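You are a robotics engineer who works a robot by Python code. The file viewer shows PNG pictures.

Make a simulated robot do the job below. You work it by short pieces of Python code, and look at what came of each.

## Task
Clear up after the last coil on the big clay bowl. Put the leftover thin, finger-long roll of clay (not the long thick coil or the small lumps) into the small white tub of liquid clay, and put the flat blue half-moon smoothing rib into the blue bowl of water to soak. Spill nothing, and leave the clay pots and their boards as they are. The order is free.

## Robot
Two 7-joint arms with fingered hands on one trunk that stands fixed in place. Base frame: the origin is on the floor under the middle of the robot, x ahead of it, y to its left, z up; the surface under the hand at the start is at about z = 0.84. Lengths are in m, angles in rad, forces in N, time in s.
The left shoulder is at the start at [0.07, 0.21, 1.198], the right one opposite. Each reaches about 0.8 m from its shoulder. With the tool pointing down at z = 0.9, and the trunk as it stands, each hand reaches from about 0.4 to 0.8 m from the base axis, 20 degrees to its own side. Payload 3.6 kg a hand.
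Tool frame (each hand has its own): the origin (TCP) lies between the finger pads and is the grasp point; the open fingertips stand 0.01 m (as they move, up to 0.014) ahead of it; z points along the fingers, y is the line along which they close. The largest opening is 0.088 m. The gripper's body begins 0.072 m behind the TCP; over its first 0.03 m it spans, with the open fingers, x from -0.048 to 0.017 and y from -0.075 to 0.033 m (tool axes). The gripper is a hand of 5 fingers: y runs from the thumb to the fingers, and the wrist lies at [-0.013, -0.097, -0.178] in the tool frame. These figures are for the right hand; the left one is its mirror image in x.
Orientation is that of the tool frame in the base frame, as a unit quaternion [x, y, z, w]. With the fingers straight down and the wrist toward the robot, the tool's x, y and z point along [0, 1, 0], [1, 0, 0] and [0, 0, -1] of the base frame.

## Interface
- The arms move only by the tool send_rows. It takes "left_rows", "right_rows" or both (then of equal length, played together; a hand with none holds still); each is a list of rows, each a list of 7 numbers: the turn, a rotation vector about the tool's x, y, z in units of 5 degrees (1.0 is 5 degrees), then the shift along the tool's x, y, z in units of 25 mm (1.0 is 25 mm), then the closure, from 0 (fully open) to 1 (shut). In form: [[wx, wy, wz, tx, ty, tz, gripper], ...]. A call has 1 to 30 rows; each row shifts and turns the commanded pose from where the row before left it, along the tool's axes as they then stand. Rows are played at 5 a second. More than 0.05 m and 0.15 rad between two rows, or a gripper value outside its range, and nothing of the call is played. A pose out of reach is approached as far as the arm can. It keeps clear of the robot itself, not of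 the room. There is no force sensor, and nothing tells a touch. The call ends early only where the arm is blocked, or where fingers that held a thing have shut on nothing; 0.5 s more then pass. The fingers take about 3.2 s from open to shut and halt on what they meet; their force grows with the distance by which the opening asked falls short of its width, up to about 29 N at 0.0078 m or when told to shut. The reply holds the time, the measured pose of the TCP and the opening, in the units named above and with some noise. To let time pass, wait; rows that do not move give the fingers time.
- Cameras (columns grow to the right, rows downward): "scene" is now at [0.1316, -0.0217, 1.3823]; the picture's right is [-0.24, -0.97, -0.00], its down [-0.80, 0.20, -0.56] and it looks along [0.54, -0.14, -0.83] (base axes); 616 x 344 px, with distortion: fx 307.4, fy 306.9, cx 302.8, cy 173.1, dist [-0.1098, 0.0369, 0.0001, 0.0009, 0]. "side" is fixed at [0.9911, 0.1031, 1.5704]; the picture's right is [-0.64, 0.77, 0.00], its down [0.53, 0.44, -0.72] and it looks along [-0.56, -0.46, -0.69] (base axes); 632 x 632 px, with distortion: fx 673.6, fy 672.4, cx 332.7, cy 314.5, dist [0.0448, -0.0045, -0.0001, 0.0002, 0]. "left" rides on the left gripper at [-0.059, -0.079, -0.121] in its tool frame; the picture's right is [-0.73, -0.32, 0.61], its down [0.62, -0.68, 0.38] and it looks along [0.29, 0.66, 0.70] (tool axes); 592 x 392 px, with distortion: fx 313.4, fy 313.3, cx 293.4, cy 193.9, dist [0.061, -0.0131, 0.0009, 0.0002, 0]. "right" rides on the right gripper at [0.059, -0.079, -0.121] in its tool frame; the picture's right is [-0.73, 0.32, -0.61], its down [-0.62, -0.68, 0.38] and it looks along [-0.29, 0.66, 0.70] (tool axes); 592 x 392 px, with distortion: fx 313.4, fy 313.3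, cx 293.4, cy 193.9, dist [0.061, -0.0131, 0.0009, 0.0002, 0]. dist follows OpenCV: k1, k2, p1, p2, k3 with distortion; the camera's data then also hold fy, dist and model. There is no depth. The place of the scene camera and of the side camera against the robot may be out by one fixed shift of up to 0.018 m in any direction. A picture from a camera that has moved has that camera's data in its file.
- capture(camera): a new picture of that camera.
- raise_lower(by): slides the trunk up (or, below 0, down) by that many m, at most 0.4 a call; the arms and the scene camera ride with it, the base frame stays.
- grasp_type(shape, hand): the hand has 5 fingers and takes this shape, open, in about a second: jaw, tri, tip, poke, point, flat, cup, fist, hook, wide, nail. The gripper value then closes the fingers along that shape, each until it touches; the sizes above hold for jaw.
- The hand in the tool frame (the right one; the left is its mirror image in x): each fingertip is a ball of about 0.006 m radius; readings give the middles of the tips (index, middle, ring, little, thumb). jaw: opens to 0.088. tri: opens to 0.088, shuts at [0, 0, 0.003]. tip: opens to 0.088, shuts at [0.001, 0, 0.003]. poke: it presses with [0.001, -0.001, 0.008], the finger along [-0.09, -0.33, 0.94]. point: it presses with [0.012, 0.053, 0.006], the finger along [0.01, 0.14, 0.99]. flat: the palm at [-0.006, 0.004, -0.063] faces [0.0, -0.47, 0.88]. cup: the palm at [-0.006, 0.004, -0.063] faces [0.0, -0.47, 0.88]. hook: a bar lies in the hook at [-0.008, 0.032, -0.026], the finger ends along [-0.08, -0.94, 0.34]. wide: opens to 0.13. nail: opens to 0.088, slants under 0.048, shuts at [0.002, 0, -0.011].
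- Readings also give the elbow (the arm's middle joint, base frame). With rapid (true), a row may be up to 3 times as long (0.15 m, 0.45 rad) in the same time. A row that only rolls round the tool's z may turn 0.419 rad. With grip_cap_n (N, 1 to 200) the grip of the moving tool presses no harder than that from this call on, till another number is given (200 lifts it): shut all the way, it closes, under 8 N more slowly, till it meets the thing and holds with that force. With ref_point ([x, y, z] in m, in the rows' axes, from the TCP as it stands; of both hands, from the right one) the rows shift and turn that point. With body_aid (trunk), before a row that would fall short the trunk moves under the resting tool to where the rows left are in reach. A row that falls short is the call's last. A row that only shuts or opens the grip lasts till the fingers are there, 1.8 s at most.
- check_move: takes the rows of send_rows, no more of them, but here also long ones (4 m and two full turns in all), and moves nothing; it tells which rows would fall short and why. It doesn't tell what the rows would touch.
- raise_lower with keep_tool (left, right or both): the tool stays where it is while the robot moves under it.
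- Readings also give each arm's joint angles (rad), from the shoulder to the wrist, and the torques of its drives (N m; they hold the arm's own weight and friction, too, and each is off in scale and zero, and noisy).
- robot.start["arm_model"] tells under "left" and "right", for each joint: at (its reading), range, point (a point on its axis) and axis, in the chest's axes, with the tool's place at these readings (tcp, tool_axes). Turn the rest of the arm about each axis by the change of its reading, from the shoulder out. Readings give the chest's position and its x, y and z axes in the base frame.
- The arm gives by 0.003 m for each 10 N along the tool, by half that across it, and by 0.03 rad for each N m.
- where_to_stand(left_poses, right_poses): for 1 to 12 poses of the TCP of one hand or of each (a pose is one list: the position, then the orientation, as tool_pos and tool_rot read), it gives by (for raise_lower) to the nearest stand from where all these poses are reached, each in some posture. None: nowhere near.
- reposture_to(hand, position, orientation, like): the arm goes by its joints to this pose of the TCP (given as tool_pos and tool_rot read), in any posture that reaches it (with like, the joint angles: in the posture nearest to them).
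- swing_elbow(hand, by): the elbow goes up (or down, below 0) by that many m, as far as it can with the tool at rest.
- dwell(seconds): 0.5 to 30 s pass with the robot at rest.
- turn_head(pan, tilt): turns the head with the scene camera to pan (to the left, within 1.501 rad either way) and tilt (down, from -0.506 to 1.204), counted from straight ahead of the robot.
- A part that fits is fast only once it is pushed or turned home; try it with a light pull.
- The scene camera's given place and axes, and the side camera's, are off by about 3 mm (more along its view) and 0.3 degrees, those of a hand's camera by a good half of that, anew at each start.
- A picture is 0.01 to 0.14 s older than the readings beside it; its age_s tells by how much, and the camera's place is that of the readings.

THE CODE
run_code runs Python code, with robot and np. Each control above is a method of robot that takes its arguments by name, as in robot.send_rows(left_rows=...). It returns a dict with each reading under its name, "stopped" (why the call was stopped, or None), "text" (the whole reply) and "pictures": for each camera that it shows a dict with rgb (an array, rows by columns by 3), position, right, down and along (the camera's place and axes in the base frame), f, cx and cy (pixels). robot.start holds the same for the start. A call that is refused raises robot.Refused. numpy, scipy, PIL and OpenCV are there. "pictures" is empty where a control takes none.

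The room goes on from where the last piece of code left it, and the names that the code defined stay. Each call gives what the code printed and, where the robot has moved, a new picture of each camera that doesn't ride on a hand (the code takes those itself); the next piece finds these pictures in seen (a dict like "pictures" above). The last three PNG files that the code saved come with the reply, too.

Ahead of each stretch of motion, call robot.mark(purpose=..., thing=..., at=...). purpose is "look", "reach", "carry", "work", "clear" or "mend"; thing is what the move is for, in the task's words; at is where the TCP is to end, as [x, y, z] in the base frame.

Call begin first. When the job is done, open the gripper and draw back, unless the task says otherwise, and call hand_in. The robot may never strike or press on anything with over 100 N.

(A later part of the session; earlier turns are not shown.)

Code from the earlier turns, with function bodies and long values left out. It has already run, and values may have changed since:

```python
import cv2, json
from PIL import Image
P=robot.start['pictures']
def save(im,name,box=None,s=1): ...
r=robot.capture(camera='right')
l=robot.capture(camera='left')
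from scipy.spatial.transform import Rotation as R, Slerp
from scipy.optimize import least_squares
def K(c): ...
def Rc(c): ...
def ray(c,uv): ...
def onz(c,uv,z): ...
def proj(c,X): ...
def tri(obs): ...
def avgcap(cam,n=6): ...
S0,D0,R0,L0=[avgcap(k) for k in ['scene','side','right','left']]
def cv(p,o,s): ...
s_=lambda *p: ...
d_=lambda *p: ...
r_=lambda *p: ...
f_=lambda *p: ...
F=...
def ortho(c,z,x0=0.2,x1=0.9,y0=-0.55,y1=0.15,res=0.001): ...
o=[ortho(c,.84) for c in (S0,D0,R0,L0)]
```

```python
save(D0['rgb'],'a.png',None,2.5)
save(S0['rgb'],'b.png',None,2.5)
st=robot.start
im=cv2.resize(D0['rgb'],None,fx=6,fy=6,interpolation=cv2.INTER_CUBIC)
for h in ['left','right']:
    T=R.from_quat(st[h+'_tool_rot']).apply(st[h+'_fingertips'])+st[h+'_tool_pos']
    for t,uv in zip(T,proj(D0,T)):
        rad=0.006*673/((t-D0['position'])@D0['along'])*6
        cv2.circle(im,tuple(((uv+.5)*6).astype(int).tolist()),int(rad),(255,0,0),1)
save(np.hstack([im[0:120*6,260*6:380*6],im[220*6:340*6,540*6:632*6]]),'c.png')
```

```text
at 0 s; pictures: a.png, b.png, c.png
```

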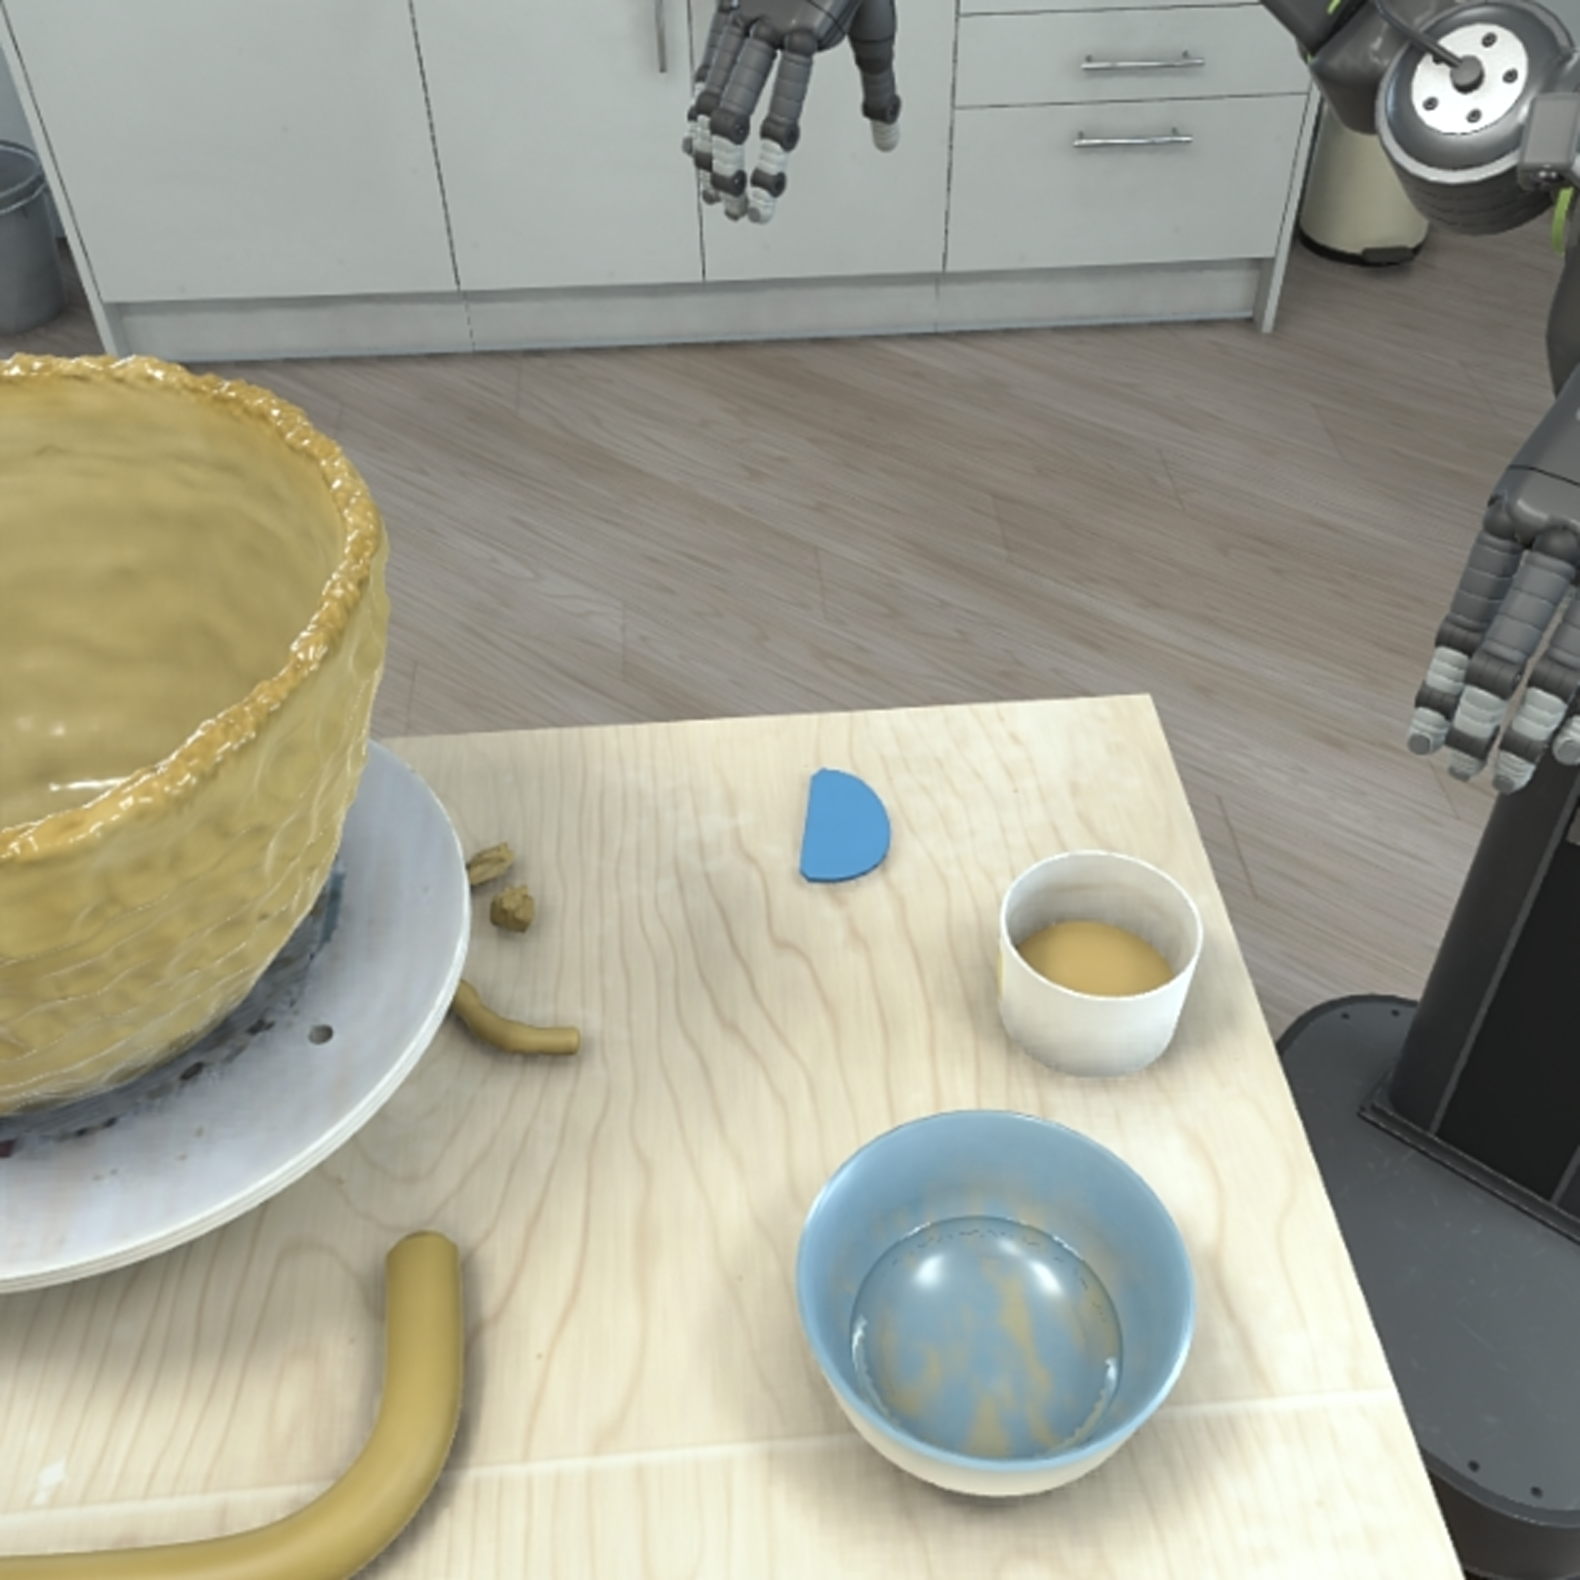

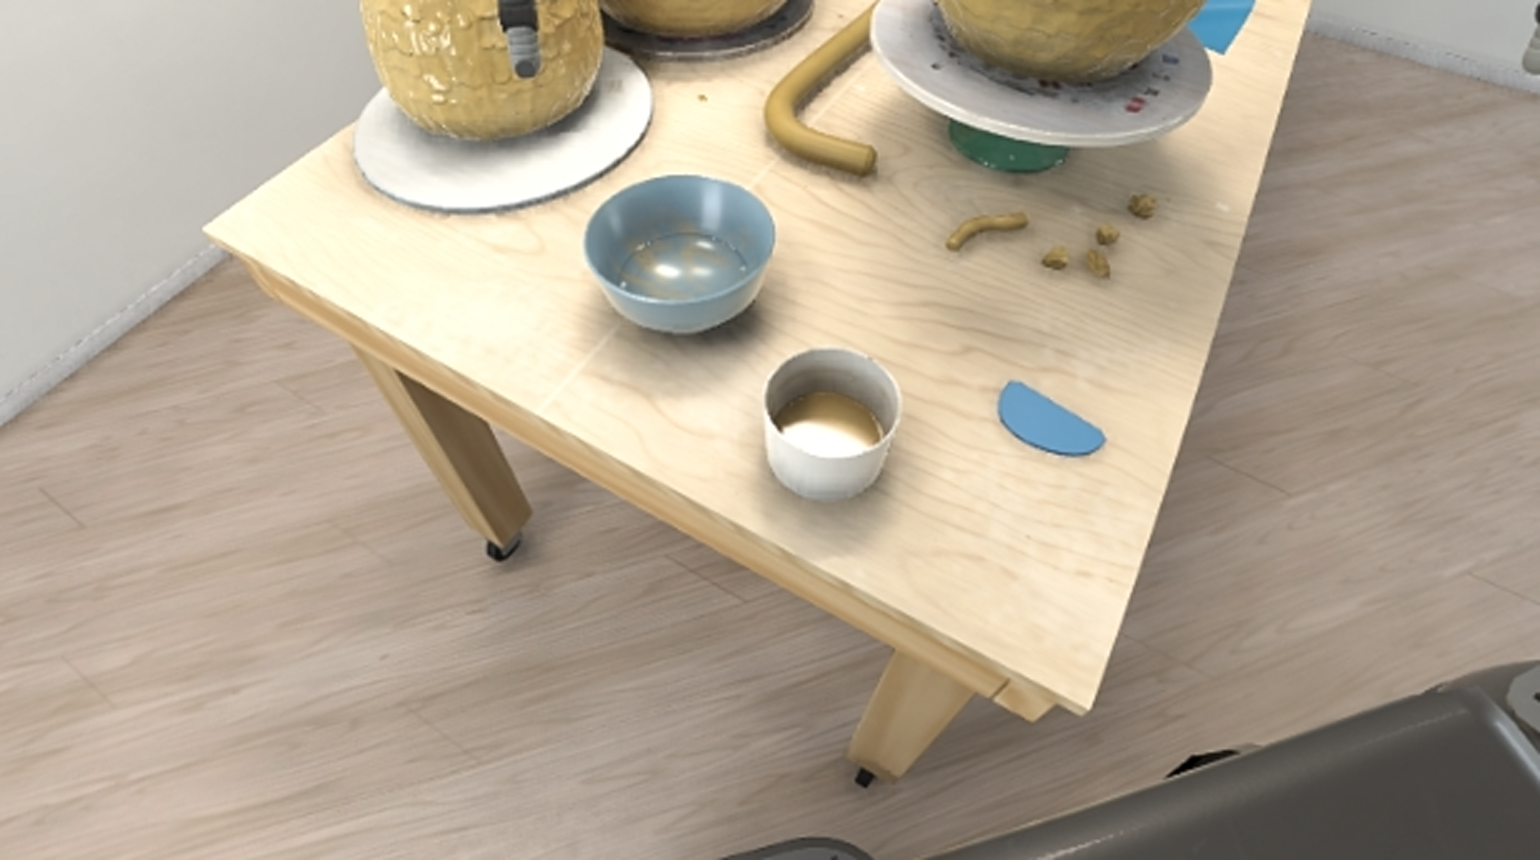

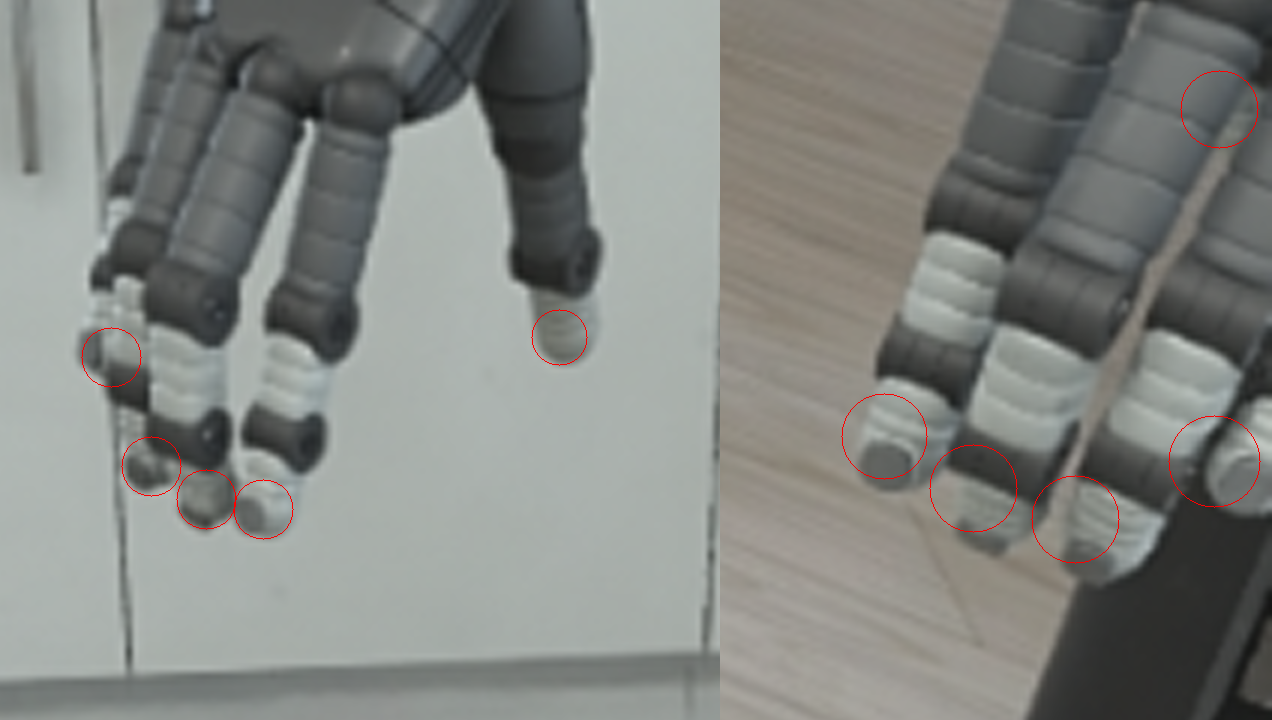

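```python
# dense matches on the table via ortho maps
cams={'S':S0,'D':D0,'R':R0,'L':L0}
def hp(im):
    g=im.astype(np.float32)[...,2]+im.astype(np.float32)[...,1]
    return cv2.GaussianBlur(g,(0,0),1.5)/(cv2.GaussianBlur(g,(0,0),7)+1)
def adj(c,p):
    d=dict(c); d['position']=c['position']+p[:3]; Q=R.from_rotvec(p[3:6])
    for k in ['right','down','along']: d[k]=Q.apply(c[k])
    return d
name={id(v):k for k,v in cams.items()}
obs={k:[(name[id(c)],uv) for c,uv in o] for k,o in F.items() if k not in('spotRL','coilend')}
obs['corner']=[('S',f_(1089,711)),('D',f_(1150,694))]
obs['hole']=[('S',s_(472,132)),('D',f_(321,1034)),('R',f_(652,257))]
obs['spot']=[('S',f_(702,97)),('R',f_(499,74)),('L',f_(961,177))]
obs['spot2']=[('D',f_(540,1356)),('L',f_(1213,217))]
ontable=['corner','spot','spot2']
circ={'tub':{'S':[(765,395),(780,366),(830,348),(880,366),(902,405),(885,442),(838,458),(790,443)],'D':[(1000,920),(1020,877),(1090,851),(1170,877),(1202,930),(1175,980),(1115,998),(1040,977)],'R':[(0,293),(45,325),(67,375)]},
'wb':{'S':[(584,245),(610,200),(685,175),(750,193),(776,232),(750,281),(675,305),(610,287)],'D':[(797,1280),(830,1180),(900,1126),(985,1109),(1100,1146),(1170,1220),(1196,1305),(1150,1413),(1005,1472),(860,1410)],'L':[(938,485),(975,393),(1050,338),(1135,319),(1240,356),(1283,445),(1240,548),(1090,612),(980,572)],'R':[(228,0),(280,60),(300,115),(270,170),(190,188),(80,166)]},
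'board':{'S':[(871,25),(900,75),(970,112),(1080,136),(1170,121),(1212,75)],'D':[(372,740),(440,805),(469,900),(440,1010),(350,1115),(200,1218),(0,1280)],'R':[(690,166),(620,200),(597,275),(625,380),(700,480),(800,548)]},
'big':{'D':[(0,368),(130,366),(250,398),(335,465),(368,535),(335,615),(260,705),(150,790),(0,845)],'R':[(815,0),(832,90),(868,180),(915,255),(960,303),(975,10),(1050,110),(1120,220),(1160,340)]}}
c0={'tub':[.43,-.15,.92,.05],'wb':[.66,-.09,.92,.09],'board':[.82,-.48,.97,.18],'big':[.82,-.48,1.2,.16]}
tipobs=[]
def tips(st,h): return R.from_quat(st[h+'_tool_rot']).apply(st[h+'_fingertips'])+st[h+'_tool_pos']
TR=tips(st,'right');TL=tips(st,'left')
tipobs=[('D',TR[0],cv((266,506),(260,0),6)),('D',TR[4],cv((565,333),(260,0),6)),('D',TL[0],cv((897-720,447),(540,220),6)),('D',TL[2],cv((1103-720,538),(540,220),6)),('S',TL[4],f_(526,62))]
ck=list(cams);pk=list(obs);qk=list(circ)
x0=np.r_[np.zeros(24),.84,np.concatenate([tri([(cams[c],uv) for c,uv in obs[k]])[0] for k in pk]),np.concatenate([c0[k] for k in qk])]
def unpack(x):
    C={k:adj(cams[k],x[6*i:6*i+6]) for i,k in enumerate(ck)}
    return C,x[24],dict(zip(pk,x[25:25+3*len(pk)].reshape(-1,3))),dict(zip(qk,x[25+3*len(pk):].reshape(-1,4)))
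def res(x):
    C,zt,X,Q=unpack(x);r=[]
    for i,k in enumerate(ck):
        r+=list(x[6*i:6*i+3]/(0.01 if k in'SD' else .002))+list(x[6*i+3:6*i+6]/(0.004 if k in 'SD' else .003))
    r.append((zt-.84)/.005)
    for k in pk:
        for c,uv in obs[k]: r+=list((proj(C[c],X[k])[0]-uv)/.6)
        if k in ontable: r.append((X[k][2]-zt)/.0007)
    for c,T,uv in tipobs: r+=list((proj(C[c],T)[0]-uv)/1.5)
    for k in qk:
        for c,pts in circ[k].items():
            W=onz(C[c],[f_(*p) for p in pts],Q[k][2]); r+=list((np.linalg.norm(W[:,:2]-Q[k][:2],axis=1)-Q[k][3])/{'big':.008,'board':.004}.get(k,.0015))
    return np.array(r)
sol=least_squares(res,x0,loss='soft_l1',x_scale=0.01)
C,zt,X,Q=unpack(sol.x)
print(sol.cost,sol.x[:24].reshape(4,6),zt)
for k in X:print(k,X[k])
for k in Q:print(k,Q[k])
```

```text
12.290693272259855 [[-0.0033 -0.0076 -0.008  -0.0018  0.0022 -0.0006]
 [-0.0043 -0.0038 -0.0043  0.0001  0.0018  0.0015]
 [-0.0005  0.      0.0001 -0.0006  0.0006 -0.0018]
 [-0.0002  0.0014 -0.      0.002   0.0003  0.002 ]] 0.8418808345891073
ribA [ 0.4712 -0.3532  0.8464]
ribB [ 0.4071 -0.3989  0.8479]
rollA [ 0.6445 -0.3593  0.8508]
rollB [ 0.663  -0.4507  0.855 ]
lump1 [ 0.6036 -0.4558  0.8511]
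lump2 [ 0.5875 -0.4947  0.8501]
lump3 [ 0.6227 -0.5243  0.8525]
lump4 [ 0.6539 -0.5851  0.8542]
spot [ 0.9739 -0.1724  0.842 ]
hole [ 0.7722 -0.3724  0.9704]
corner [ 0.1971 -0.283   0.8417]
spot2 [ 0.7781 -0.2476  0.842 ]
tub [ 0.4464 -0.1682  0.9118  0.0514]
wb [ 0.6496 -0.0904  0.9158  0.0844]
board [ 0.8076 -0.5027  0.9695  0.1753]
big [ 0.8064 -0.499   1.1771  0.1625]
at 0 s; pictures: none, as the robot has not moved
```

```python
def grid(im,x0,x1,y0,y1,res,step=0.02):
    im=im.copy()
    for x in np.arange(np.ceil(x0/step)*step,x1,step):
        v=int(round((x1-x)/res));cv2.line(im,(0,v),(im.shape[1],v),(90,90,90),1);cv2.putText(im,'%.2f'%x,(2,v-2),0,.4,(200,0,0),1)
    for y in np.arange(np.ceil(y0/step)*step,y1,step):
        u=int(round((y1-y)/res));cv2.line(im,(u,0),(u,im.shape[0]),(90,90,90),1);cv2.putText(im,'%.2f'%y,(u+2,12),0,.4,(200,0,0),1)
    return im
def og(c,z,b,res=.00025): return grid(ortho(c,z,*b,res),*b,res)
b=(.58,.72,-.49,-.33)
b2=(.37,.51,-.44,-.28)
save(np.vstack([np.hstack([og(C[k],.850,b),og(C[k],.846,b2)]) for k in 'SDR']),'a.png')
def ribfit(c,z,b=b2,res=.00025):
    im=ortho(c,z,*b,res).astype(int); m=((im[...,2]-im[...,0])>30).astype(np.uint8)
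    cs,_=cv2.findContours(m,cv2.RETR_EXTERNAL,cv2.CHAIN_APPROX_NONE);cn=max(cs,key=cv2.contourArea)
    M=cv2.moments(cn);pts=np.c_[b[1]-cn[:,0,1]*res,b[3]-cn[:,0,0]*res]
    cen=np.array([b[1]-M['m01']/M['m00']*res,b[3]-M['m10']/M['m00']*res])
    best=min(np.arange(-89,90,.25),key=lambda a:np.ptp(pts@[np.cos(np.radians(a)),np.sin(np.radians(a))]))
    n=np.array([np.cos(np.radians(best)),np.sin(np.radians(best))]);t=np.array([-n[1],n[0]])
    mid=n*((pts@n).max()+(pts@n).min())/2+t*((pts@t).max()+(pts@t).min())/2
    return dict(cen=cen,mid=mid,ang=best,w=np.ptp(pts@n),l=np.ptp(pts@t))
for k in 'SDR': print(k,ribfit(C[k],.845))
# liquid levels
for nm,cen,pts in [('slip',Q['tub'],[(1020,942),(1050,926),(1090,921),(1135,935),(1170,965)]),('water',Q['wb'],[(851,1340),(880,1260),(980,1216),(1085,1262),(1123,1350),(1100,1420)])]:
    def rr(p):
        W=onz(C['D'],[f_(*q) for q in pts],p[0]);return np.linalg.norm(W[:,:2]-cen[:2],axis=1)-p[1]
    s=least_squares(rr,[.87,.05]);print(nm,s.x,s.fun)
```

```text
S {'cen': array([ 0.4271, -0.3578]), 'mid': array([ 0.424 , -0.3562]), 'ang': np.float64(-54.5), 'w': np.float64(0.05317957566199116), 'l': np.float64(0.0935780293965366)}
D {'cen': array([ 0.4262, -0.3582]), 'mid': array([ 0.423 , -0.3567]), 'ang': np.float64(-54.75), 'w': np.float64(0.053023770408839876), 'l': np.float64(0.09778494349114181)}
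R {'cen': array([ 0.4274, -0.3573]), 'mid': array([ 0.4244, -0.3556]), 'ang': np.float64(-54.25), 'w': np.float64(0.05214794021840119), 'l': np.float64(0.09468175930044674)}
slip [0.8588 0.0478] [-0.0002 -0.0005  0.0004 -0.0002  0.0005]
water [0.8641 0.0606] [ 0.0002 -0.0006  0.0003  0.0001  0.0001 -0.    ]
at 0 s; pictures: a.png
```

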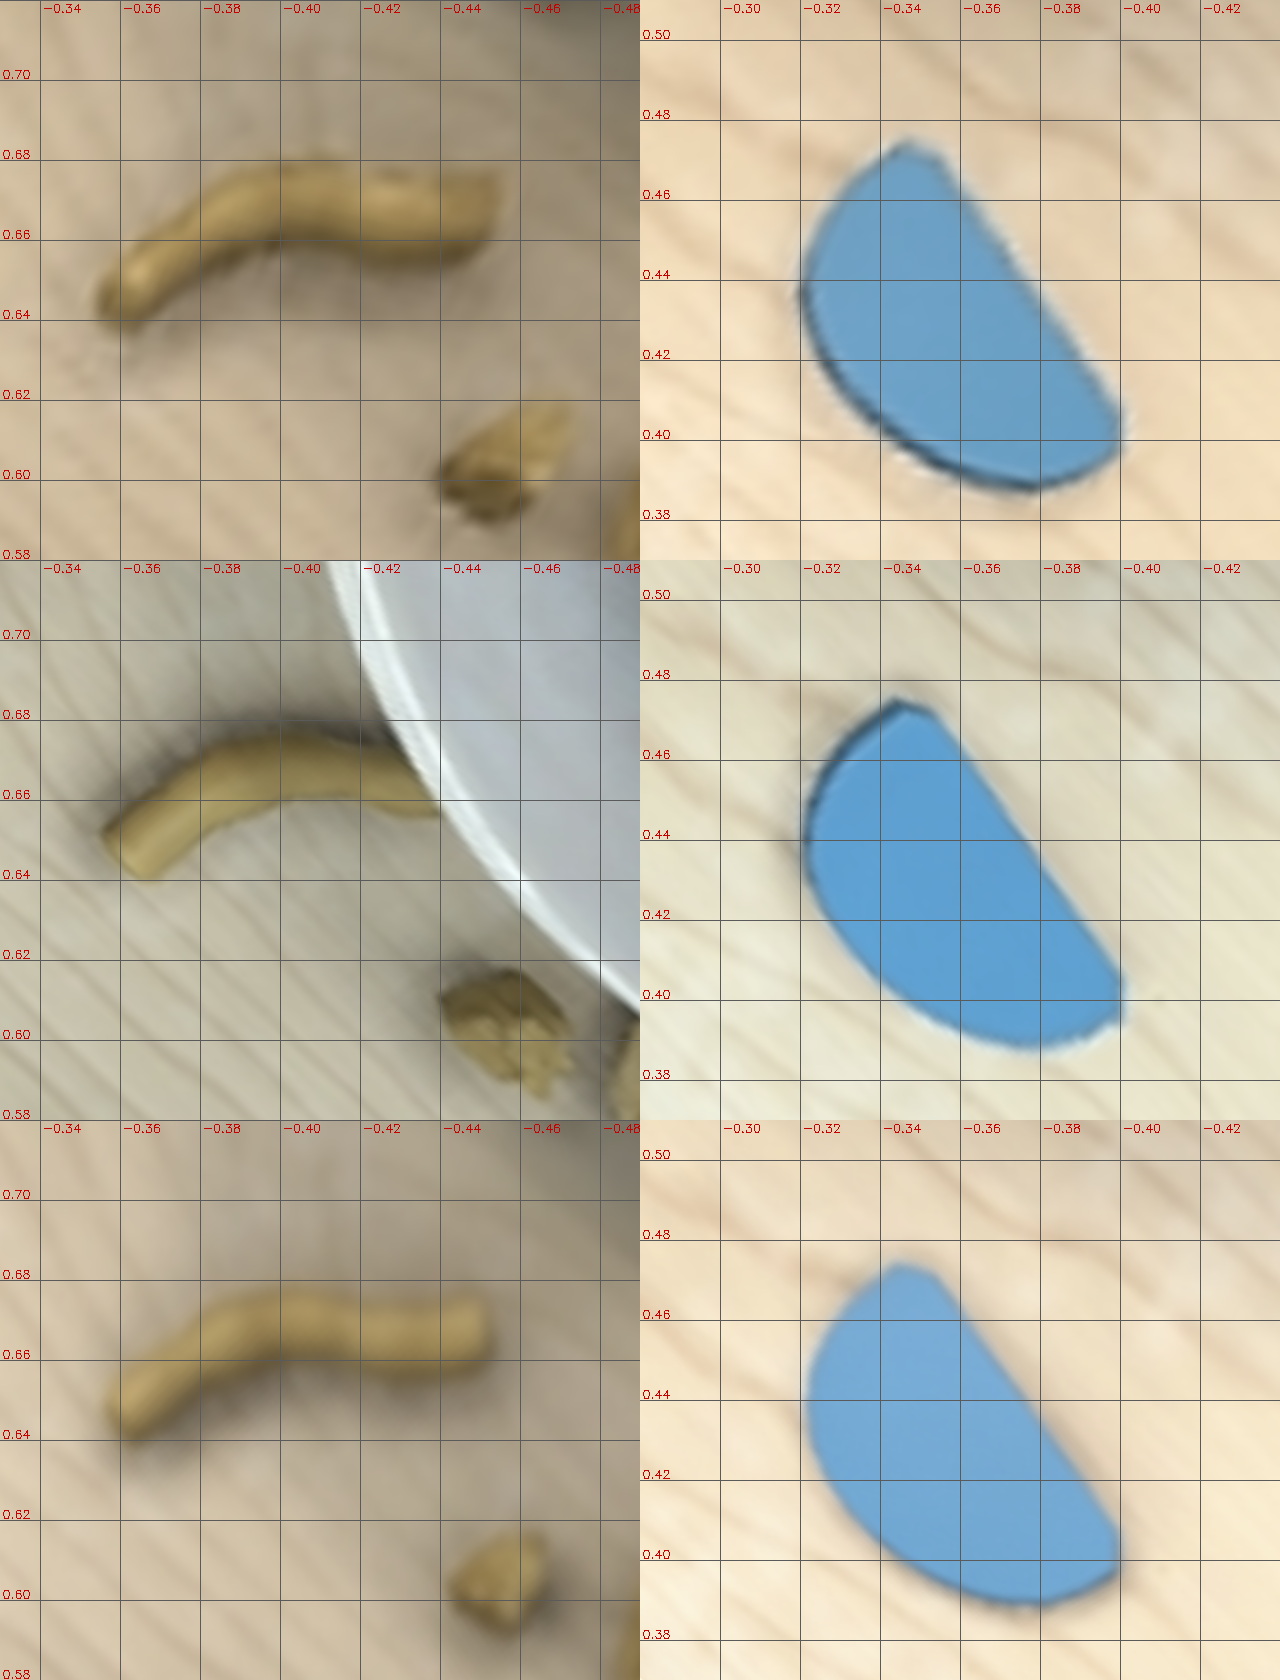

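```python
RD=R.from_matrix(np.array([[0,1,0],[1,0,0],[0,0,-1.]]).T)
def ori(yaw,lean=0,back=0):
    # lean: wrist toward tool +x ; back: wrist toward tool -y
    return R.from_euler('z',yaw,degrees=True)*RD*R.from_euler('x',-back,degrees=True)*R.from_euler('y',-lean,degrees=True)
print(ori(0,30,0).apply([0,0,-1]),ori(0,0,30).apply([0,0,-1]))
cur=dict(robot.start)
def pose(r=None):
    r=r or cur; return np.array(r['right_tool_pos']),R.from_quat(r['right_tool_rot'])
def torows(p0,q0,seq):
    rows=[]
    for p,q,g in seq:
        w=(q0.inv()*q).as_rotvec()/np.radians(5); t=q0.inv().apply(np.array(p)-p0)/.025
        rows.append([*map(float,w),*map(float,t),float(np.clip(g,0,1))]); p0,q0=np.array(p),q
    return rows
from scipy.interpolate import PchipInterpolator
from scipy.spatial.transform import RotationSpline
def path(wps,v=.03,w=.11,ease=True,nmin=2):
    Pp=np.array([x[0] for x in wps],float);Qq=R.concatenate([x[1] for x in wps]);G=[x[2] for x in wps]
    d=[max(np.linalg.norm(Pp[i+1]-Pp[i])/v,(Qq[i].inv()*Qq[i+1]).magnitude()/w,abs(G[i+1]-G[i])/.07,.2) for i in range(len(Pp)-1)]
    s=np.r_[0,np.cumsum(d)];n=max(nmin,int(np.ceil(s[-1]))+(2 if ease else 0))
    st_=np.ones(n)
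    if ease and n>=5: st_[[0,-1]]=.33;st_[[1,-2]]=.67
    u=np.minimum(np.cumsum(st_)/st_.sum()*s[-1],s[-1])
    fp=PchipInterpolator(s,Pp);rv=PchipInterpolator(s,(Qq[0].inv()*Qq).as_rotvec())
    return [(fp(x),Qq[0]*R.from_rotvec(rv(x)),np.interp(x,s,G)) for x in u]
def show(r):
    for k in ['stopped','time_s','right_tool_pos','right_tool_rot','right_width','right_fingertips','right_joint angles','right_joint torques','right_elbow','chest position','left_tool_pos']: print(k,r.get(k))
p0,q0=pose()
plan=[([.424,-.356,.90],ori(-54.5),.3),([.424,-.356,.846],ori(-54.5),.3),([.424,-.356,.88],ori(-54.5),.3),([.55,-.25,.96],ori(-20),.3),([.65,-.09,.95],ori(15),.3),([.65,-.09,.875],ori(15),.3),([.65,-.09,.95],ori(15),.3),([.62,-.25,.94],ori(28,30,5),.3),([.63,-.33,.88],ori(28,38,6),.3),([.6635,-.384,.85],ori(28,38,6),.3),([.60,-.33,.88],ori(28,38,6),.3),([.446,-.16,.98],ori(20,-5,0),.3),([.446,-.16,.90],ori(20,-5,0),.3)]
r=robot.check_move(right_rows=torows(p0,q0,plan));print(r)
print(robot.where_to_stand(right_poses=[list(p)+list(q.as_quat()) for p,q,g in plan[1:]])['text'])
```

```text
[0.    0.5   0.866] [-0.5    0.     0.866]
{'stopped': None, 'text': 'right hand would fall short: row 5, 6, 7, 8, 9, 10, 11 (row 5: joint 1, 2 at its end (1 is at the shoulder); short by 0.101 m and 0.314 rad; another posture of the arm reaches the last pose; with body_aid the robot looks for a place from which the rows are in reach)\nright fingertips at the last pose, as now bent (base frame): [[0.492, -0.138, 0.899], [0.497, -0.151, 0.896], [0.502, -0.164, 0.898], [0.505, -0.179, 0.913], [0.4, -0.177, 0.899]]', 'right hand would fall short': 'row 5, 6, 7, 8, 9, 10, 11 (row 5: joint 1, 2 at its end (1 is at the shoulder); short by 0.101 m and 0.314 rad; another posture of the arm reaches the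 last pose; with body_aid the robot looks for a place from which the rows are in reach)', 'right fingertips at the last pose, as now bent (base frame)': [[0.492, -0.138, 0.899], [0.497, -0.151, 0.896], [0.502, -0.164, 0.898], [0.505, -0.179, 0.913], [0.4, -0.177, 0.899]], 'pictures': {}}
by: -0.1
at 0 s; pictures: scene, side
```

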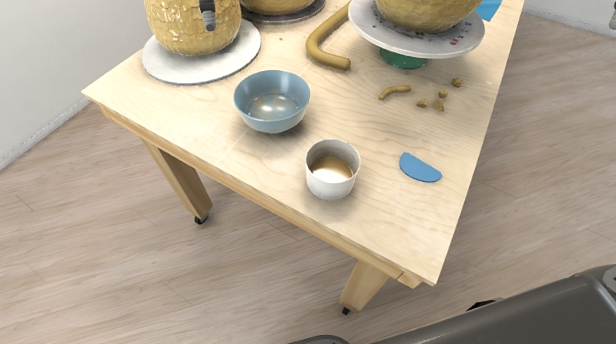

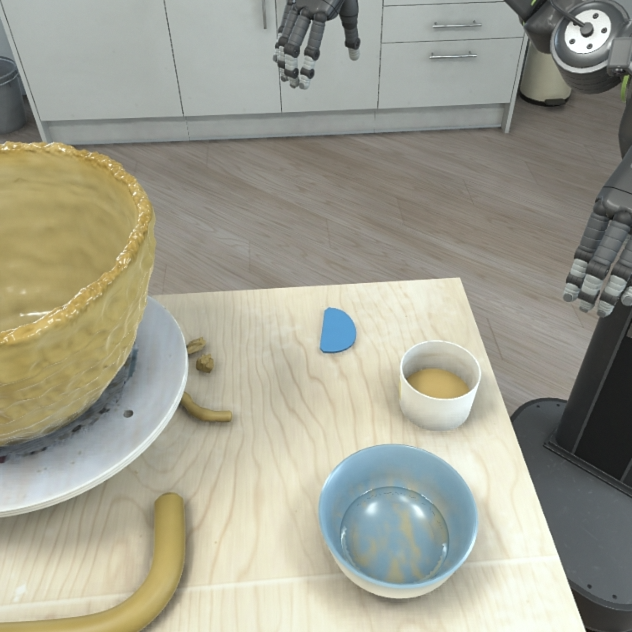

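```python
AM=robot.start['arm_model']
def fk(q,h='right',chest=np.array([0.0025,-0.002,1.1977])):
    m=AM[h];Rm=np.eye(3);t=np.zeros(3);pts=[];axs=[]
    for i in range(7):
        p=Rm@m['point'][i]+t;a=Rm@(np.array(m['axis'][i])/np.linalg.norm(m['axis'][i]));pts.append(p);axs.append(a)
        J=R.from_rotvec(a*(q[i]-m['at'][i])).as_matrix();Rm=J@Rm;t=J@(t-p)+p
    CA=np.array(robot.start['chest axes']).T
    return CA@(Rm@m['tcp']+t)+chest,R.from_matrix(CA@Rm@np.array(m['tool_axes']).T),np.array(pts)@CA.T+chest,np.array(axs)@CA.T
lo,hi=np.array(AM['right']['range']).T
def ik(p,q,q0,chest=np.array([0.0025,-0.002,1.1977]),wr=.002):
    def f(x):
        a,b,_,_=fk(x,chest=chest);return np.r_[a-p,.3*(b*q.inv()).as_rotvec(),wr*(x-q0)]
    s=least_squares(f,np.clip(q0,lo+1e-3,hi-1e-3),bounds=(lo,hi));return s.x,np.linalg.norm(s.fun[:6])
def sim(wps,qs,chest=np.array([0.0025,-0.002,1.1977])):
    q=np.array(qs,float)
    for a,b in zip(wps[:-1],wps[1:]):
        for p,o,g in path([a,b],v=.05,w=.2,ease=False): q,e=ik(p,o,q,chest)
        pts=fk(q,chest=chest)[2]
        print(np.array(b[0]),q.round(2),round(e,4),'elbow',pts[3].round(2),'wrist',pts[5].round(2))
sim([(p0,q0,0)]+plan,cur['right_joint angles'])
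def chk(pl):
    p0,q0=pose();t=robot.check_move(right_rows=torows(p0,q0,pl))['text'].split('\n')[0];print(t);return t
for n in range(1,8): chk(plan[:n])
for p,q,g in plan: print(p,robot.where_to_stand(right_poses=[list(p)+list(q.as_quat())])['text'])
```

```text
[ 0.424 -0.356  0.9  ] [-0.97  2.16  0.37  2.21  0.81 -1.23  2.36] 0.0 elbow [ 0.23 -0.46  1.28] wrist [ 0.36 -0.28  1.08]
[ 0.424 -0.356  0.846] [-1.15  2.27  0.34  2.12  0.71 -1.14  2.53] 0.0 elbow [ 0.27 -0.44  1.26] wrist [ 0.36 -0.28  1.02]
[ 0.424 -0.356  0.88 ] [-1.02  2.24  0.31  2.18  0.78 -1.17  2.46] 0.0 elbow [ 0.25 -0.45  1.28] wrist [ 0.36 -0.28  1.06]
[ 0.55 -0.25  0.96] [-0.94  2.52  0.48  1.93  1.03 -0.8   1.87] 0.0 elbow [ 0.29 -0.38  1.33] wrist [ 0.45 -0.23  1.14]
[ 0.65 -0.09  0.95] [-1.15  2.57  0.81  1.68  1.19 -0.53  1.14] 0.0705 elbow [ 0.32 -0.36  1.29] wrist [ 0.51 -0.18  1.15]
[ 0.65  -0.09   0.875] [-1.15  2.57  0.67  1.74  0.93 -0.41  1.42] 0.1092 elbow [ 0.32 -0.36  1.29] wrist [ 0.49 -0.2   1.11]
[ 0.65 -0.09  0.95] [-1.15  2.57  0.81  1.68  1.19 -0.53  1.14] 0.0705 elbow [ 0.32 -0.36  1.29] wrist [ 0.51 -0.18  1.15]
[ 0.62 -0.25  0.94] [-1.15  2.51  0.59  1.74  0.53 -0.66  1.24] 0.0 elbow [ 0.32 -0.38  1.28] wrist [ 0.49 -0.23  1.09]
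[ 0.63 -0.33  0.88] [-1.15  2.57  0.27  1.68  0.08 -0.61  1.7 ] 0.0243 elbow [ 0.32 -0.37  1.28] wrist [ 0.47 -0.3   1.04]
[ 0.6635 -0.384   0.85  ] [-1.15  2.57  0.15  1.54 -0.12 -0.46  1.93] 0.0589 elbow [ 0.32 -0.37  1.28] wrist [ 0.49 -0.36  1.04]
[ 0.6  -0.33  0.88] [-1.15  2.57  0.24  1.76  0.04 -0.7   1.75] 0.0105 elbow [ 0.32 -0.37  1.28] wrist [ 0.45 -0.3   1.03]
[ 0.446 -0.16   0.98 ] [-0.69  2.54  0.31  2.3   0.57 -0.4   1.92] 0.0 elbow [ 0.26 -0.38  1.38] wrist [ 0.36 -0.22  1.16]
[ 0.446 -0.16   0.9  ] [-1.04  2.46  0.42  2.22  0.33 -0.55  1.97] 0.0 elbow [ 0.29 -0.4   1.3 ] wrist [ 0.36 -0.22  1.08]
every row is in reach
every row is in reach
every row is in reach
every row is in reach
right hand would fall short: row 5 (row 5: joint 1, 2 at its end (1 is at the shoulder); short by 0.101 m and 0.314 rad; another posture of the arm reaches the last pose; with body_aid the robot looks for a place from which the rows are in reach)
right hand would fall short: row 5, 6 (row 5: joint 1, 2 at its end (1 is at the shoulder); short by 0.101 m and 0.314 rad; another posture of the arm reaches the last pose; with body_aid the robot looks for a place from which the rows are in reach)
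right hand would fall short: row 5, 6, 7 (row 5: joint 1, 2 at its end (1 is at the shoulder); short by 0.101 m and 0.314 rad; another posture of the arm reaches the last pose; with body_aid the robot looks for a place from which the rows are in reach)
[0.424, -0.356, 0.9] by: 0.0
[0.424, -0.356, 0.846] by: 0.0
[0.424, -0.356, 0.88] by: 0.0
[0.55, -0.25, 0.96] by: 0.0
[0.65, -0.09, 0.95] by: 0.0
[0.65, -0.09, 0.875] by: -0.1
[0.65, -0.09, 0.95] by: 0.0
[0.62, -0.25, 0.94] by: 0.0
[0.63, -0.33, 0.88] by: 0.0
[0.6635, -0.384, 0.85] by: -0.1
[0.6, -0.33, 0.88] by: 0.0
[0.446, -0.16, 0.98] by: 0.0
[0.446, -0.16, 0.9] by: 0.0
at 0 s; pictures: scene, side
```

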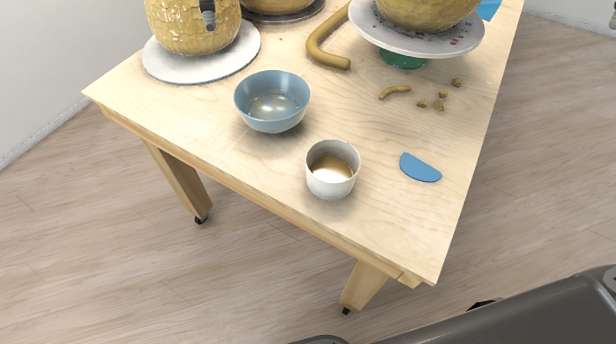

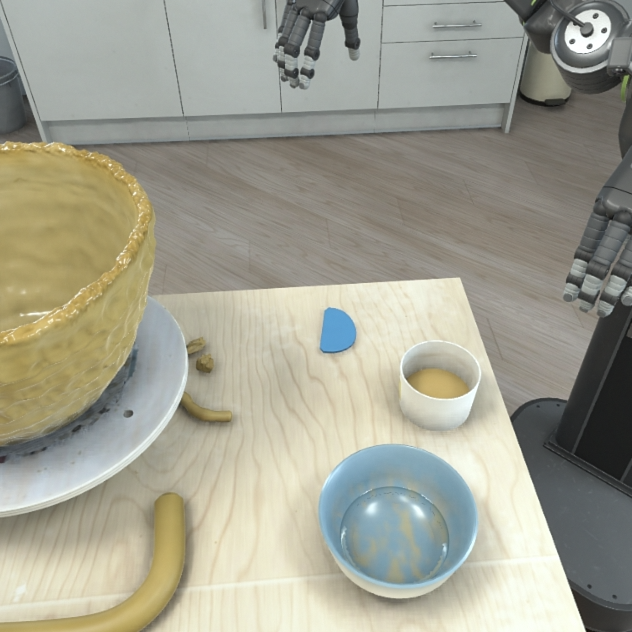

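```python
qs=np.array(cur['right_joint angles'])
for z in (.93,.98):
  for seed in ([1.2,1.0,-1.5,2.1,1,-1.2,2.0],[.8,1.1,-1.,2.1,1,-1.2,2.0],[1.6,1.0,-1.7,2.1,1,-1.2,2.0],[2.0,.8,-2.0,2.1,1,-1.0,2.0]):
    q,e=ik(np.array([.424,-.356,z]),ori(-54.5),np.array(seed))
    print(z,q.round(2),round(e,4),fk(q)[2][3].round(2))
    print('   ',[fk(qs+(q-qs)*s)[0].round(2).tolist() for s in np.linspace(0,1,7)])
q,e=ik(np.array([.424,-.356,.93]),ori(-54.5),np.array([1.6,1.0,-1.7,2.1,1,-1.2,2.0]))
sim([([.424,-.356,.93],ori(-54.5),0)]+plan,q)
```

```text
0.93 [ 2.09  1.18 -2.51  2.25  0.83 -1.41  2.16] 0.0001 [ 0.2  -0.49  1.24]
    [[0.38, -0.41, 1.22], [0.38, -0.42, 1.14], [0.39, -0.4, 1.07], [0.41, -0.37, 1.01], [0.41, -0.34, 0.96], [0.42, -0.33, 0.94], [0.42, -0.36, 0.93]]
0.93 [ 2.09  1.18 -2.51  2.25  0.83 -1.41  2.16] 0.0001 [ 0.2  -0.49  1.24]
    [[0.38, -0.41, 1.22], [0.38, -0.42, 1.14], [0.39, -0.4, 1.07], [0.41, -0.37, 1.01], [0.41, -0.34, 0.96], [0.42, -0.33, 0.94], [0.42, -0.36, 0.93]]
0.93 [ 2.09  1.18 -2.51  2.25  0.83 -1.41  2.16] 0.0001 [ 0.2  -0.49  1.24]
    [[0.38, -0.41, 1.22], [0.38, -0.42, 1.14], [0.39, -0.4, 1.07], [0.41, -0.37, 1.01], [0.41, -0.34, 0.96], [0.42, -0.33, 0.94], [0.42, -0.36, 0.93]]
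0.93 [ 2.09  1.18 -2.51  2.25  0.83 -1.41  2.16] 0.0 [ 0.2  -0.49  1.24]
    [[0.38, -0.41, 1.22], [0.38, -0.42, 1.14], [0.39, -0.4, 1.07], [0.41, -0.37, 1.01], [0.41, -0.34, 0.96], [0.42, -0.33, 0.94], [0.42, -0.36, 0.93]]
0.98 [ 2.3   1.18 -2.57  2.25  0.98 -1.41  2.05] 0.0131 [ 0.18 -0.49  1.27]
    [[0.38, -0.41, 1.22], [0.38, -0.42, 1.15], [0.4, -0.4, 1.08], [0.41, -0.36, 1.03], [0.42, -0.33, 1.0], [0.43, -0.33, 0.98], [0.43, -0.36, 0.98]]
0.98 [ 2.3   1.18 -2.57  2.25  0.98 -1.41  2.05] 0.0131 [ 0.18 -0.49  1.27]
    [[0.38, -0.41, 1.22], [0.38, -0.42, 1.15], [0.4, -0.4, 1.08], [0.41, -0.36, 1.03], [0.42, -0.33, 1.0], [0.43, -0.33, 0.98], [0.43, -0.36, 0.98]]
0.98 [ 2.3   1.18 -2.57  2.25  0.98 -1.41  2.05] 0.0131 [ 0.18 -0.49  1.27]
    [[0.38, -0.41, 1.22], [0.38, -0.42, 1.15], [0.4, -0.4, 1.08], [0.41, -0.36, 1.03], [0.42, -0.33, 1.0], [0.43, -0.33, 0.98], [0.43, -0.36, 0.98]]
0.98 [ 2.3   1.18 -2.57  2.25  0.98 -1.41  2.05] 0.0131 [ 0.18 -0.49  1.27]
    [[0.38, -0.41, 1.22], [0.38, -0.42, 1.15], [0.4, -0.4, 1.08], [0.41, -0.36, 1.03], [0.42, -0.33, 1.0], [0.43, -0.33, 0.98], [0.43, -0.36, 0.98]]
[ 0.424 -0.356  0.9  ] [ 2.    1.14 -2.53  2.21  0.77 -1.36  2.23] 0.0 elbow [ 0.21 -0.48  1.24] wrist [ 0.36 -0.28  1.08]
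[ 0.424 -0.356  0.846] [ 1.82  1.05 -2.53  2.12  0.67 -1.28  2.36] 0.0 elbow [ 0.24 -0.47  1.22] wrist [ 0.36 -0.28  1.02]
[ 0.424 -0.356  0.88 ] [ 1.93  1.11 -2.53  2.18  0.73 -1.33  2.28] 0.0 elbow [ 0.22 -0.48  1.23] wrist [ 0.36 -0.28  1.06]
[ 0.55 -0.25  0.96] [ 2.03  0.81 -2.37  1.93  0.97 -1.    1.71] 0.0 elbow [ 0.28 -0.42  1.28] wrist [ 0.45 -0.23  1.14]
[ 0.65 -0.09  0.95] [ 1.8   0.38 -2.2   1.36  1.35 -0.62  0.96] 0.0 elbow [ 0.36 -0.3   1.25] wrist [ 0.56 -0.13  1.13]
[ 0.65  -0.09   0.875] [ 1.65  0.33 -2.23  1.26  1.2  -0.53  1.06] 0.0 elbow [ 0.37 -0.29  1.2 ] wrist [ 0.56 -0.13  1.05]
[ 0.65 -0.09  0.95] [ 1.8   0.39 -2.19  1.36  1.34 -0.63  0.96] 0.0 elbow [ 0.36 -0.3   1.25] wrist [ 0.56 -0.13  1.13]
[ 0.62 -0.25  0.94] [ 1.88  0.73 -2.37  1.74  0.56 -0.73  1.05] 0.0 elbow [ 0.31 -0.4   1.25] wrist [ 0.49 -0.23  1.09]
[ 0.63 -0.33  0.88] [ 1.69  0.81 -2.36  1.59  0.21 -0.69  1.15] 0.0 elbow [ 0.3  -0.42  1.2 ] wrist [ 0.48 -0.29  1.02]
[ 0.6635 -0.384   0.85  ] [ 1.56  0.78 -2.33  1.28  0.15 -0.46  1.2 ] 0.0 elbow [ 0.3  -0.41  1.18] wrist [ 0.52 -0.35  0.99]
[ 0.6  -0.33  0.88] [ 1.7   0.89 -2.36  1.73  0.16 -0.76  1.16] 0.0 elbow [ 0.28 -0.44  1.2 ] wrist [ 0.45 -0.29  1.02]
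[ 0.446 -0.16   0.98 ] [ 2.04  1.03 -2.27  2.3   0.95 -0.78  1.22] 0.0 elbow [ 0.24 -0.46  1.26] wrist [ 0.36 -0.22  1.16]
[ 0.446 -0.16   0.9  ] [ 1.77  0.98 -2.26  2.22  0.63 -0.73  1.39] 0.0 elbow [ 0.26 -0.45  1.22] wrist [ 0.36 -0.22  1.08]
at 0 s; pictures: none, as the robot has not moved
```

```python
ribc=np.array([.4243,-.356]);qrib=ori(-54.5)
tgt=np.r_[ribc,.90]-qrib.apply([.002,0,0])
ql,e=ik(tgt,qrib,np.array([2.,1.14,-2.50,2.21,.77,-1.36,2.23]));print(ql,e)
robot.mark(purpose='reach',thing='flat blue half-moon smoothing rib',at=[float(tgt[0]),float(tgt[1]),.847])
r=robot.grasp_type(shape='nail',hand='right');cur.update(r);show(r)
r=robot.reposture_to(hand='right',position=tgt.tolist(),orientation=qrib.as_quat().tolist(),like=ql.tolist());cur.update(r);show(r)
R1=avgcap('right',4);D1=avgcap('side',4);S1=avgcap('scene',4);st1=dict(cur)
save(R1['rgb'],'a.png',None,2.5);save(D1['rgb'],'b.png',(200,0,560,400),3.5)
```

```text
[ 1.9932  1.1521 -2.5188  2.2174  0.7628 -1.3683  2.2207] 5.956846959871053e-07
stopped None
time_s 0.9
right_tool_pos [0.3791, -0.4129, 1.2208]
right_tool_rot [0.707, 0.707, 0.0, -0.002]
right_width 0.088
right_fingertips [[-0.0001, 0.0485, 0.0015], [-0.0074, -0.0033, -0.0359], [-0.0216, -0.0072, -0.0414], [-0.0313, -0.0079, -0.0465], [0.0001, -0.0498, 0.0016]]
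right_joint angles [0.707, 2.018, -0.26, 2.046, 1.904, -1.211, 0.34]
right_joint torques [1.04, 10.13, 5.75, -2.05, -0.15, 0.3, 0.15]
right_elbow [0.0071, -0.4907, 1.3128]
chest position [0.0025, -0.002, 1.1977]
left_tool_pos [0.5005, -0.0091, 1.2016]
stopped None
time_s 4.8
right_tool_pos [0.4215, -0.3575, 0.9002]
right_tool_rot [0.952, 0.307, 0.002, -0.001]
right_width 0.088
right_fingertips [[-0.0001, 0.0485, 0.0015], [-0.008, -0.0025, -0.0397], [-0.0208, -0.0062, -0.0463], [-0.0304, -0.0067, -0.0514], [0.0001, -0.0498, 0.0016]]
right_joint angles [1.986, 1.168, -2.508, 2.229, 0.752, -1.375, 2.217]
right_joint torques [6.22, -4.67, 5.47, 0.55, -0.32, -0.35, 0.16]
right_elbow [0.2034, -0.4881, 1.2319]
chest position [0.0029, -0.001, 1.1988]
left_tool_pos [0.5004, -0.0091, 1.2016]
at 5 s; pictures: scene, side, a.png, b.png
```

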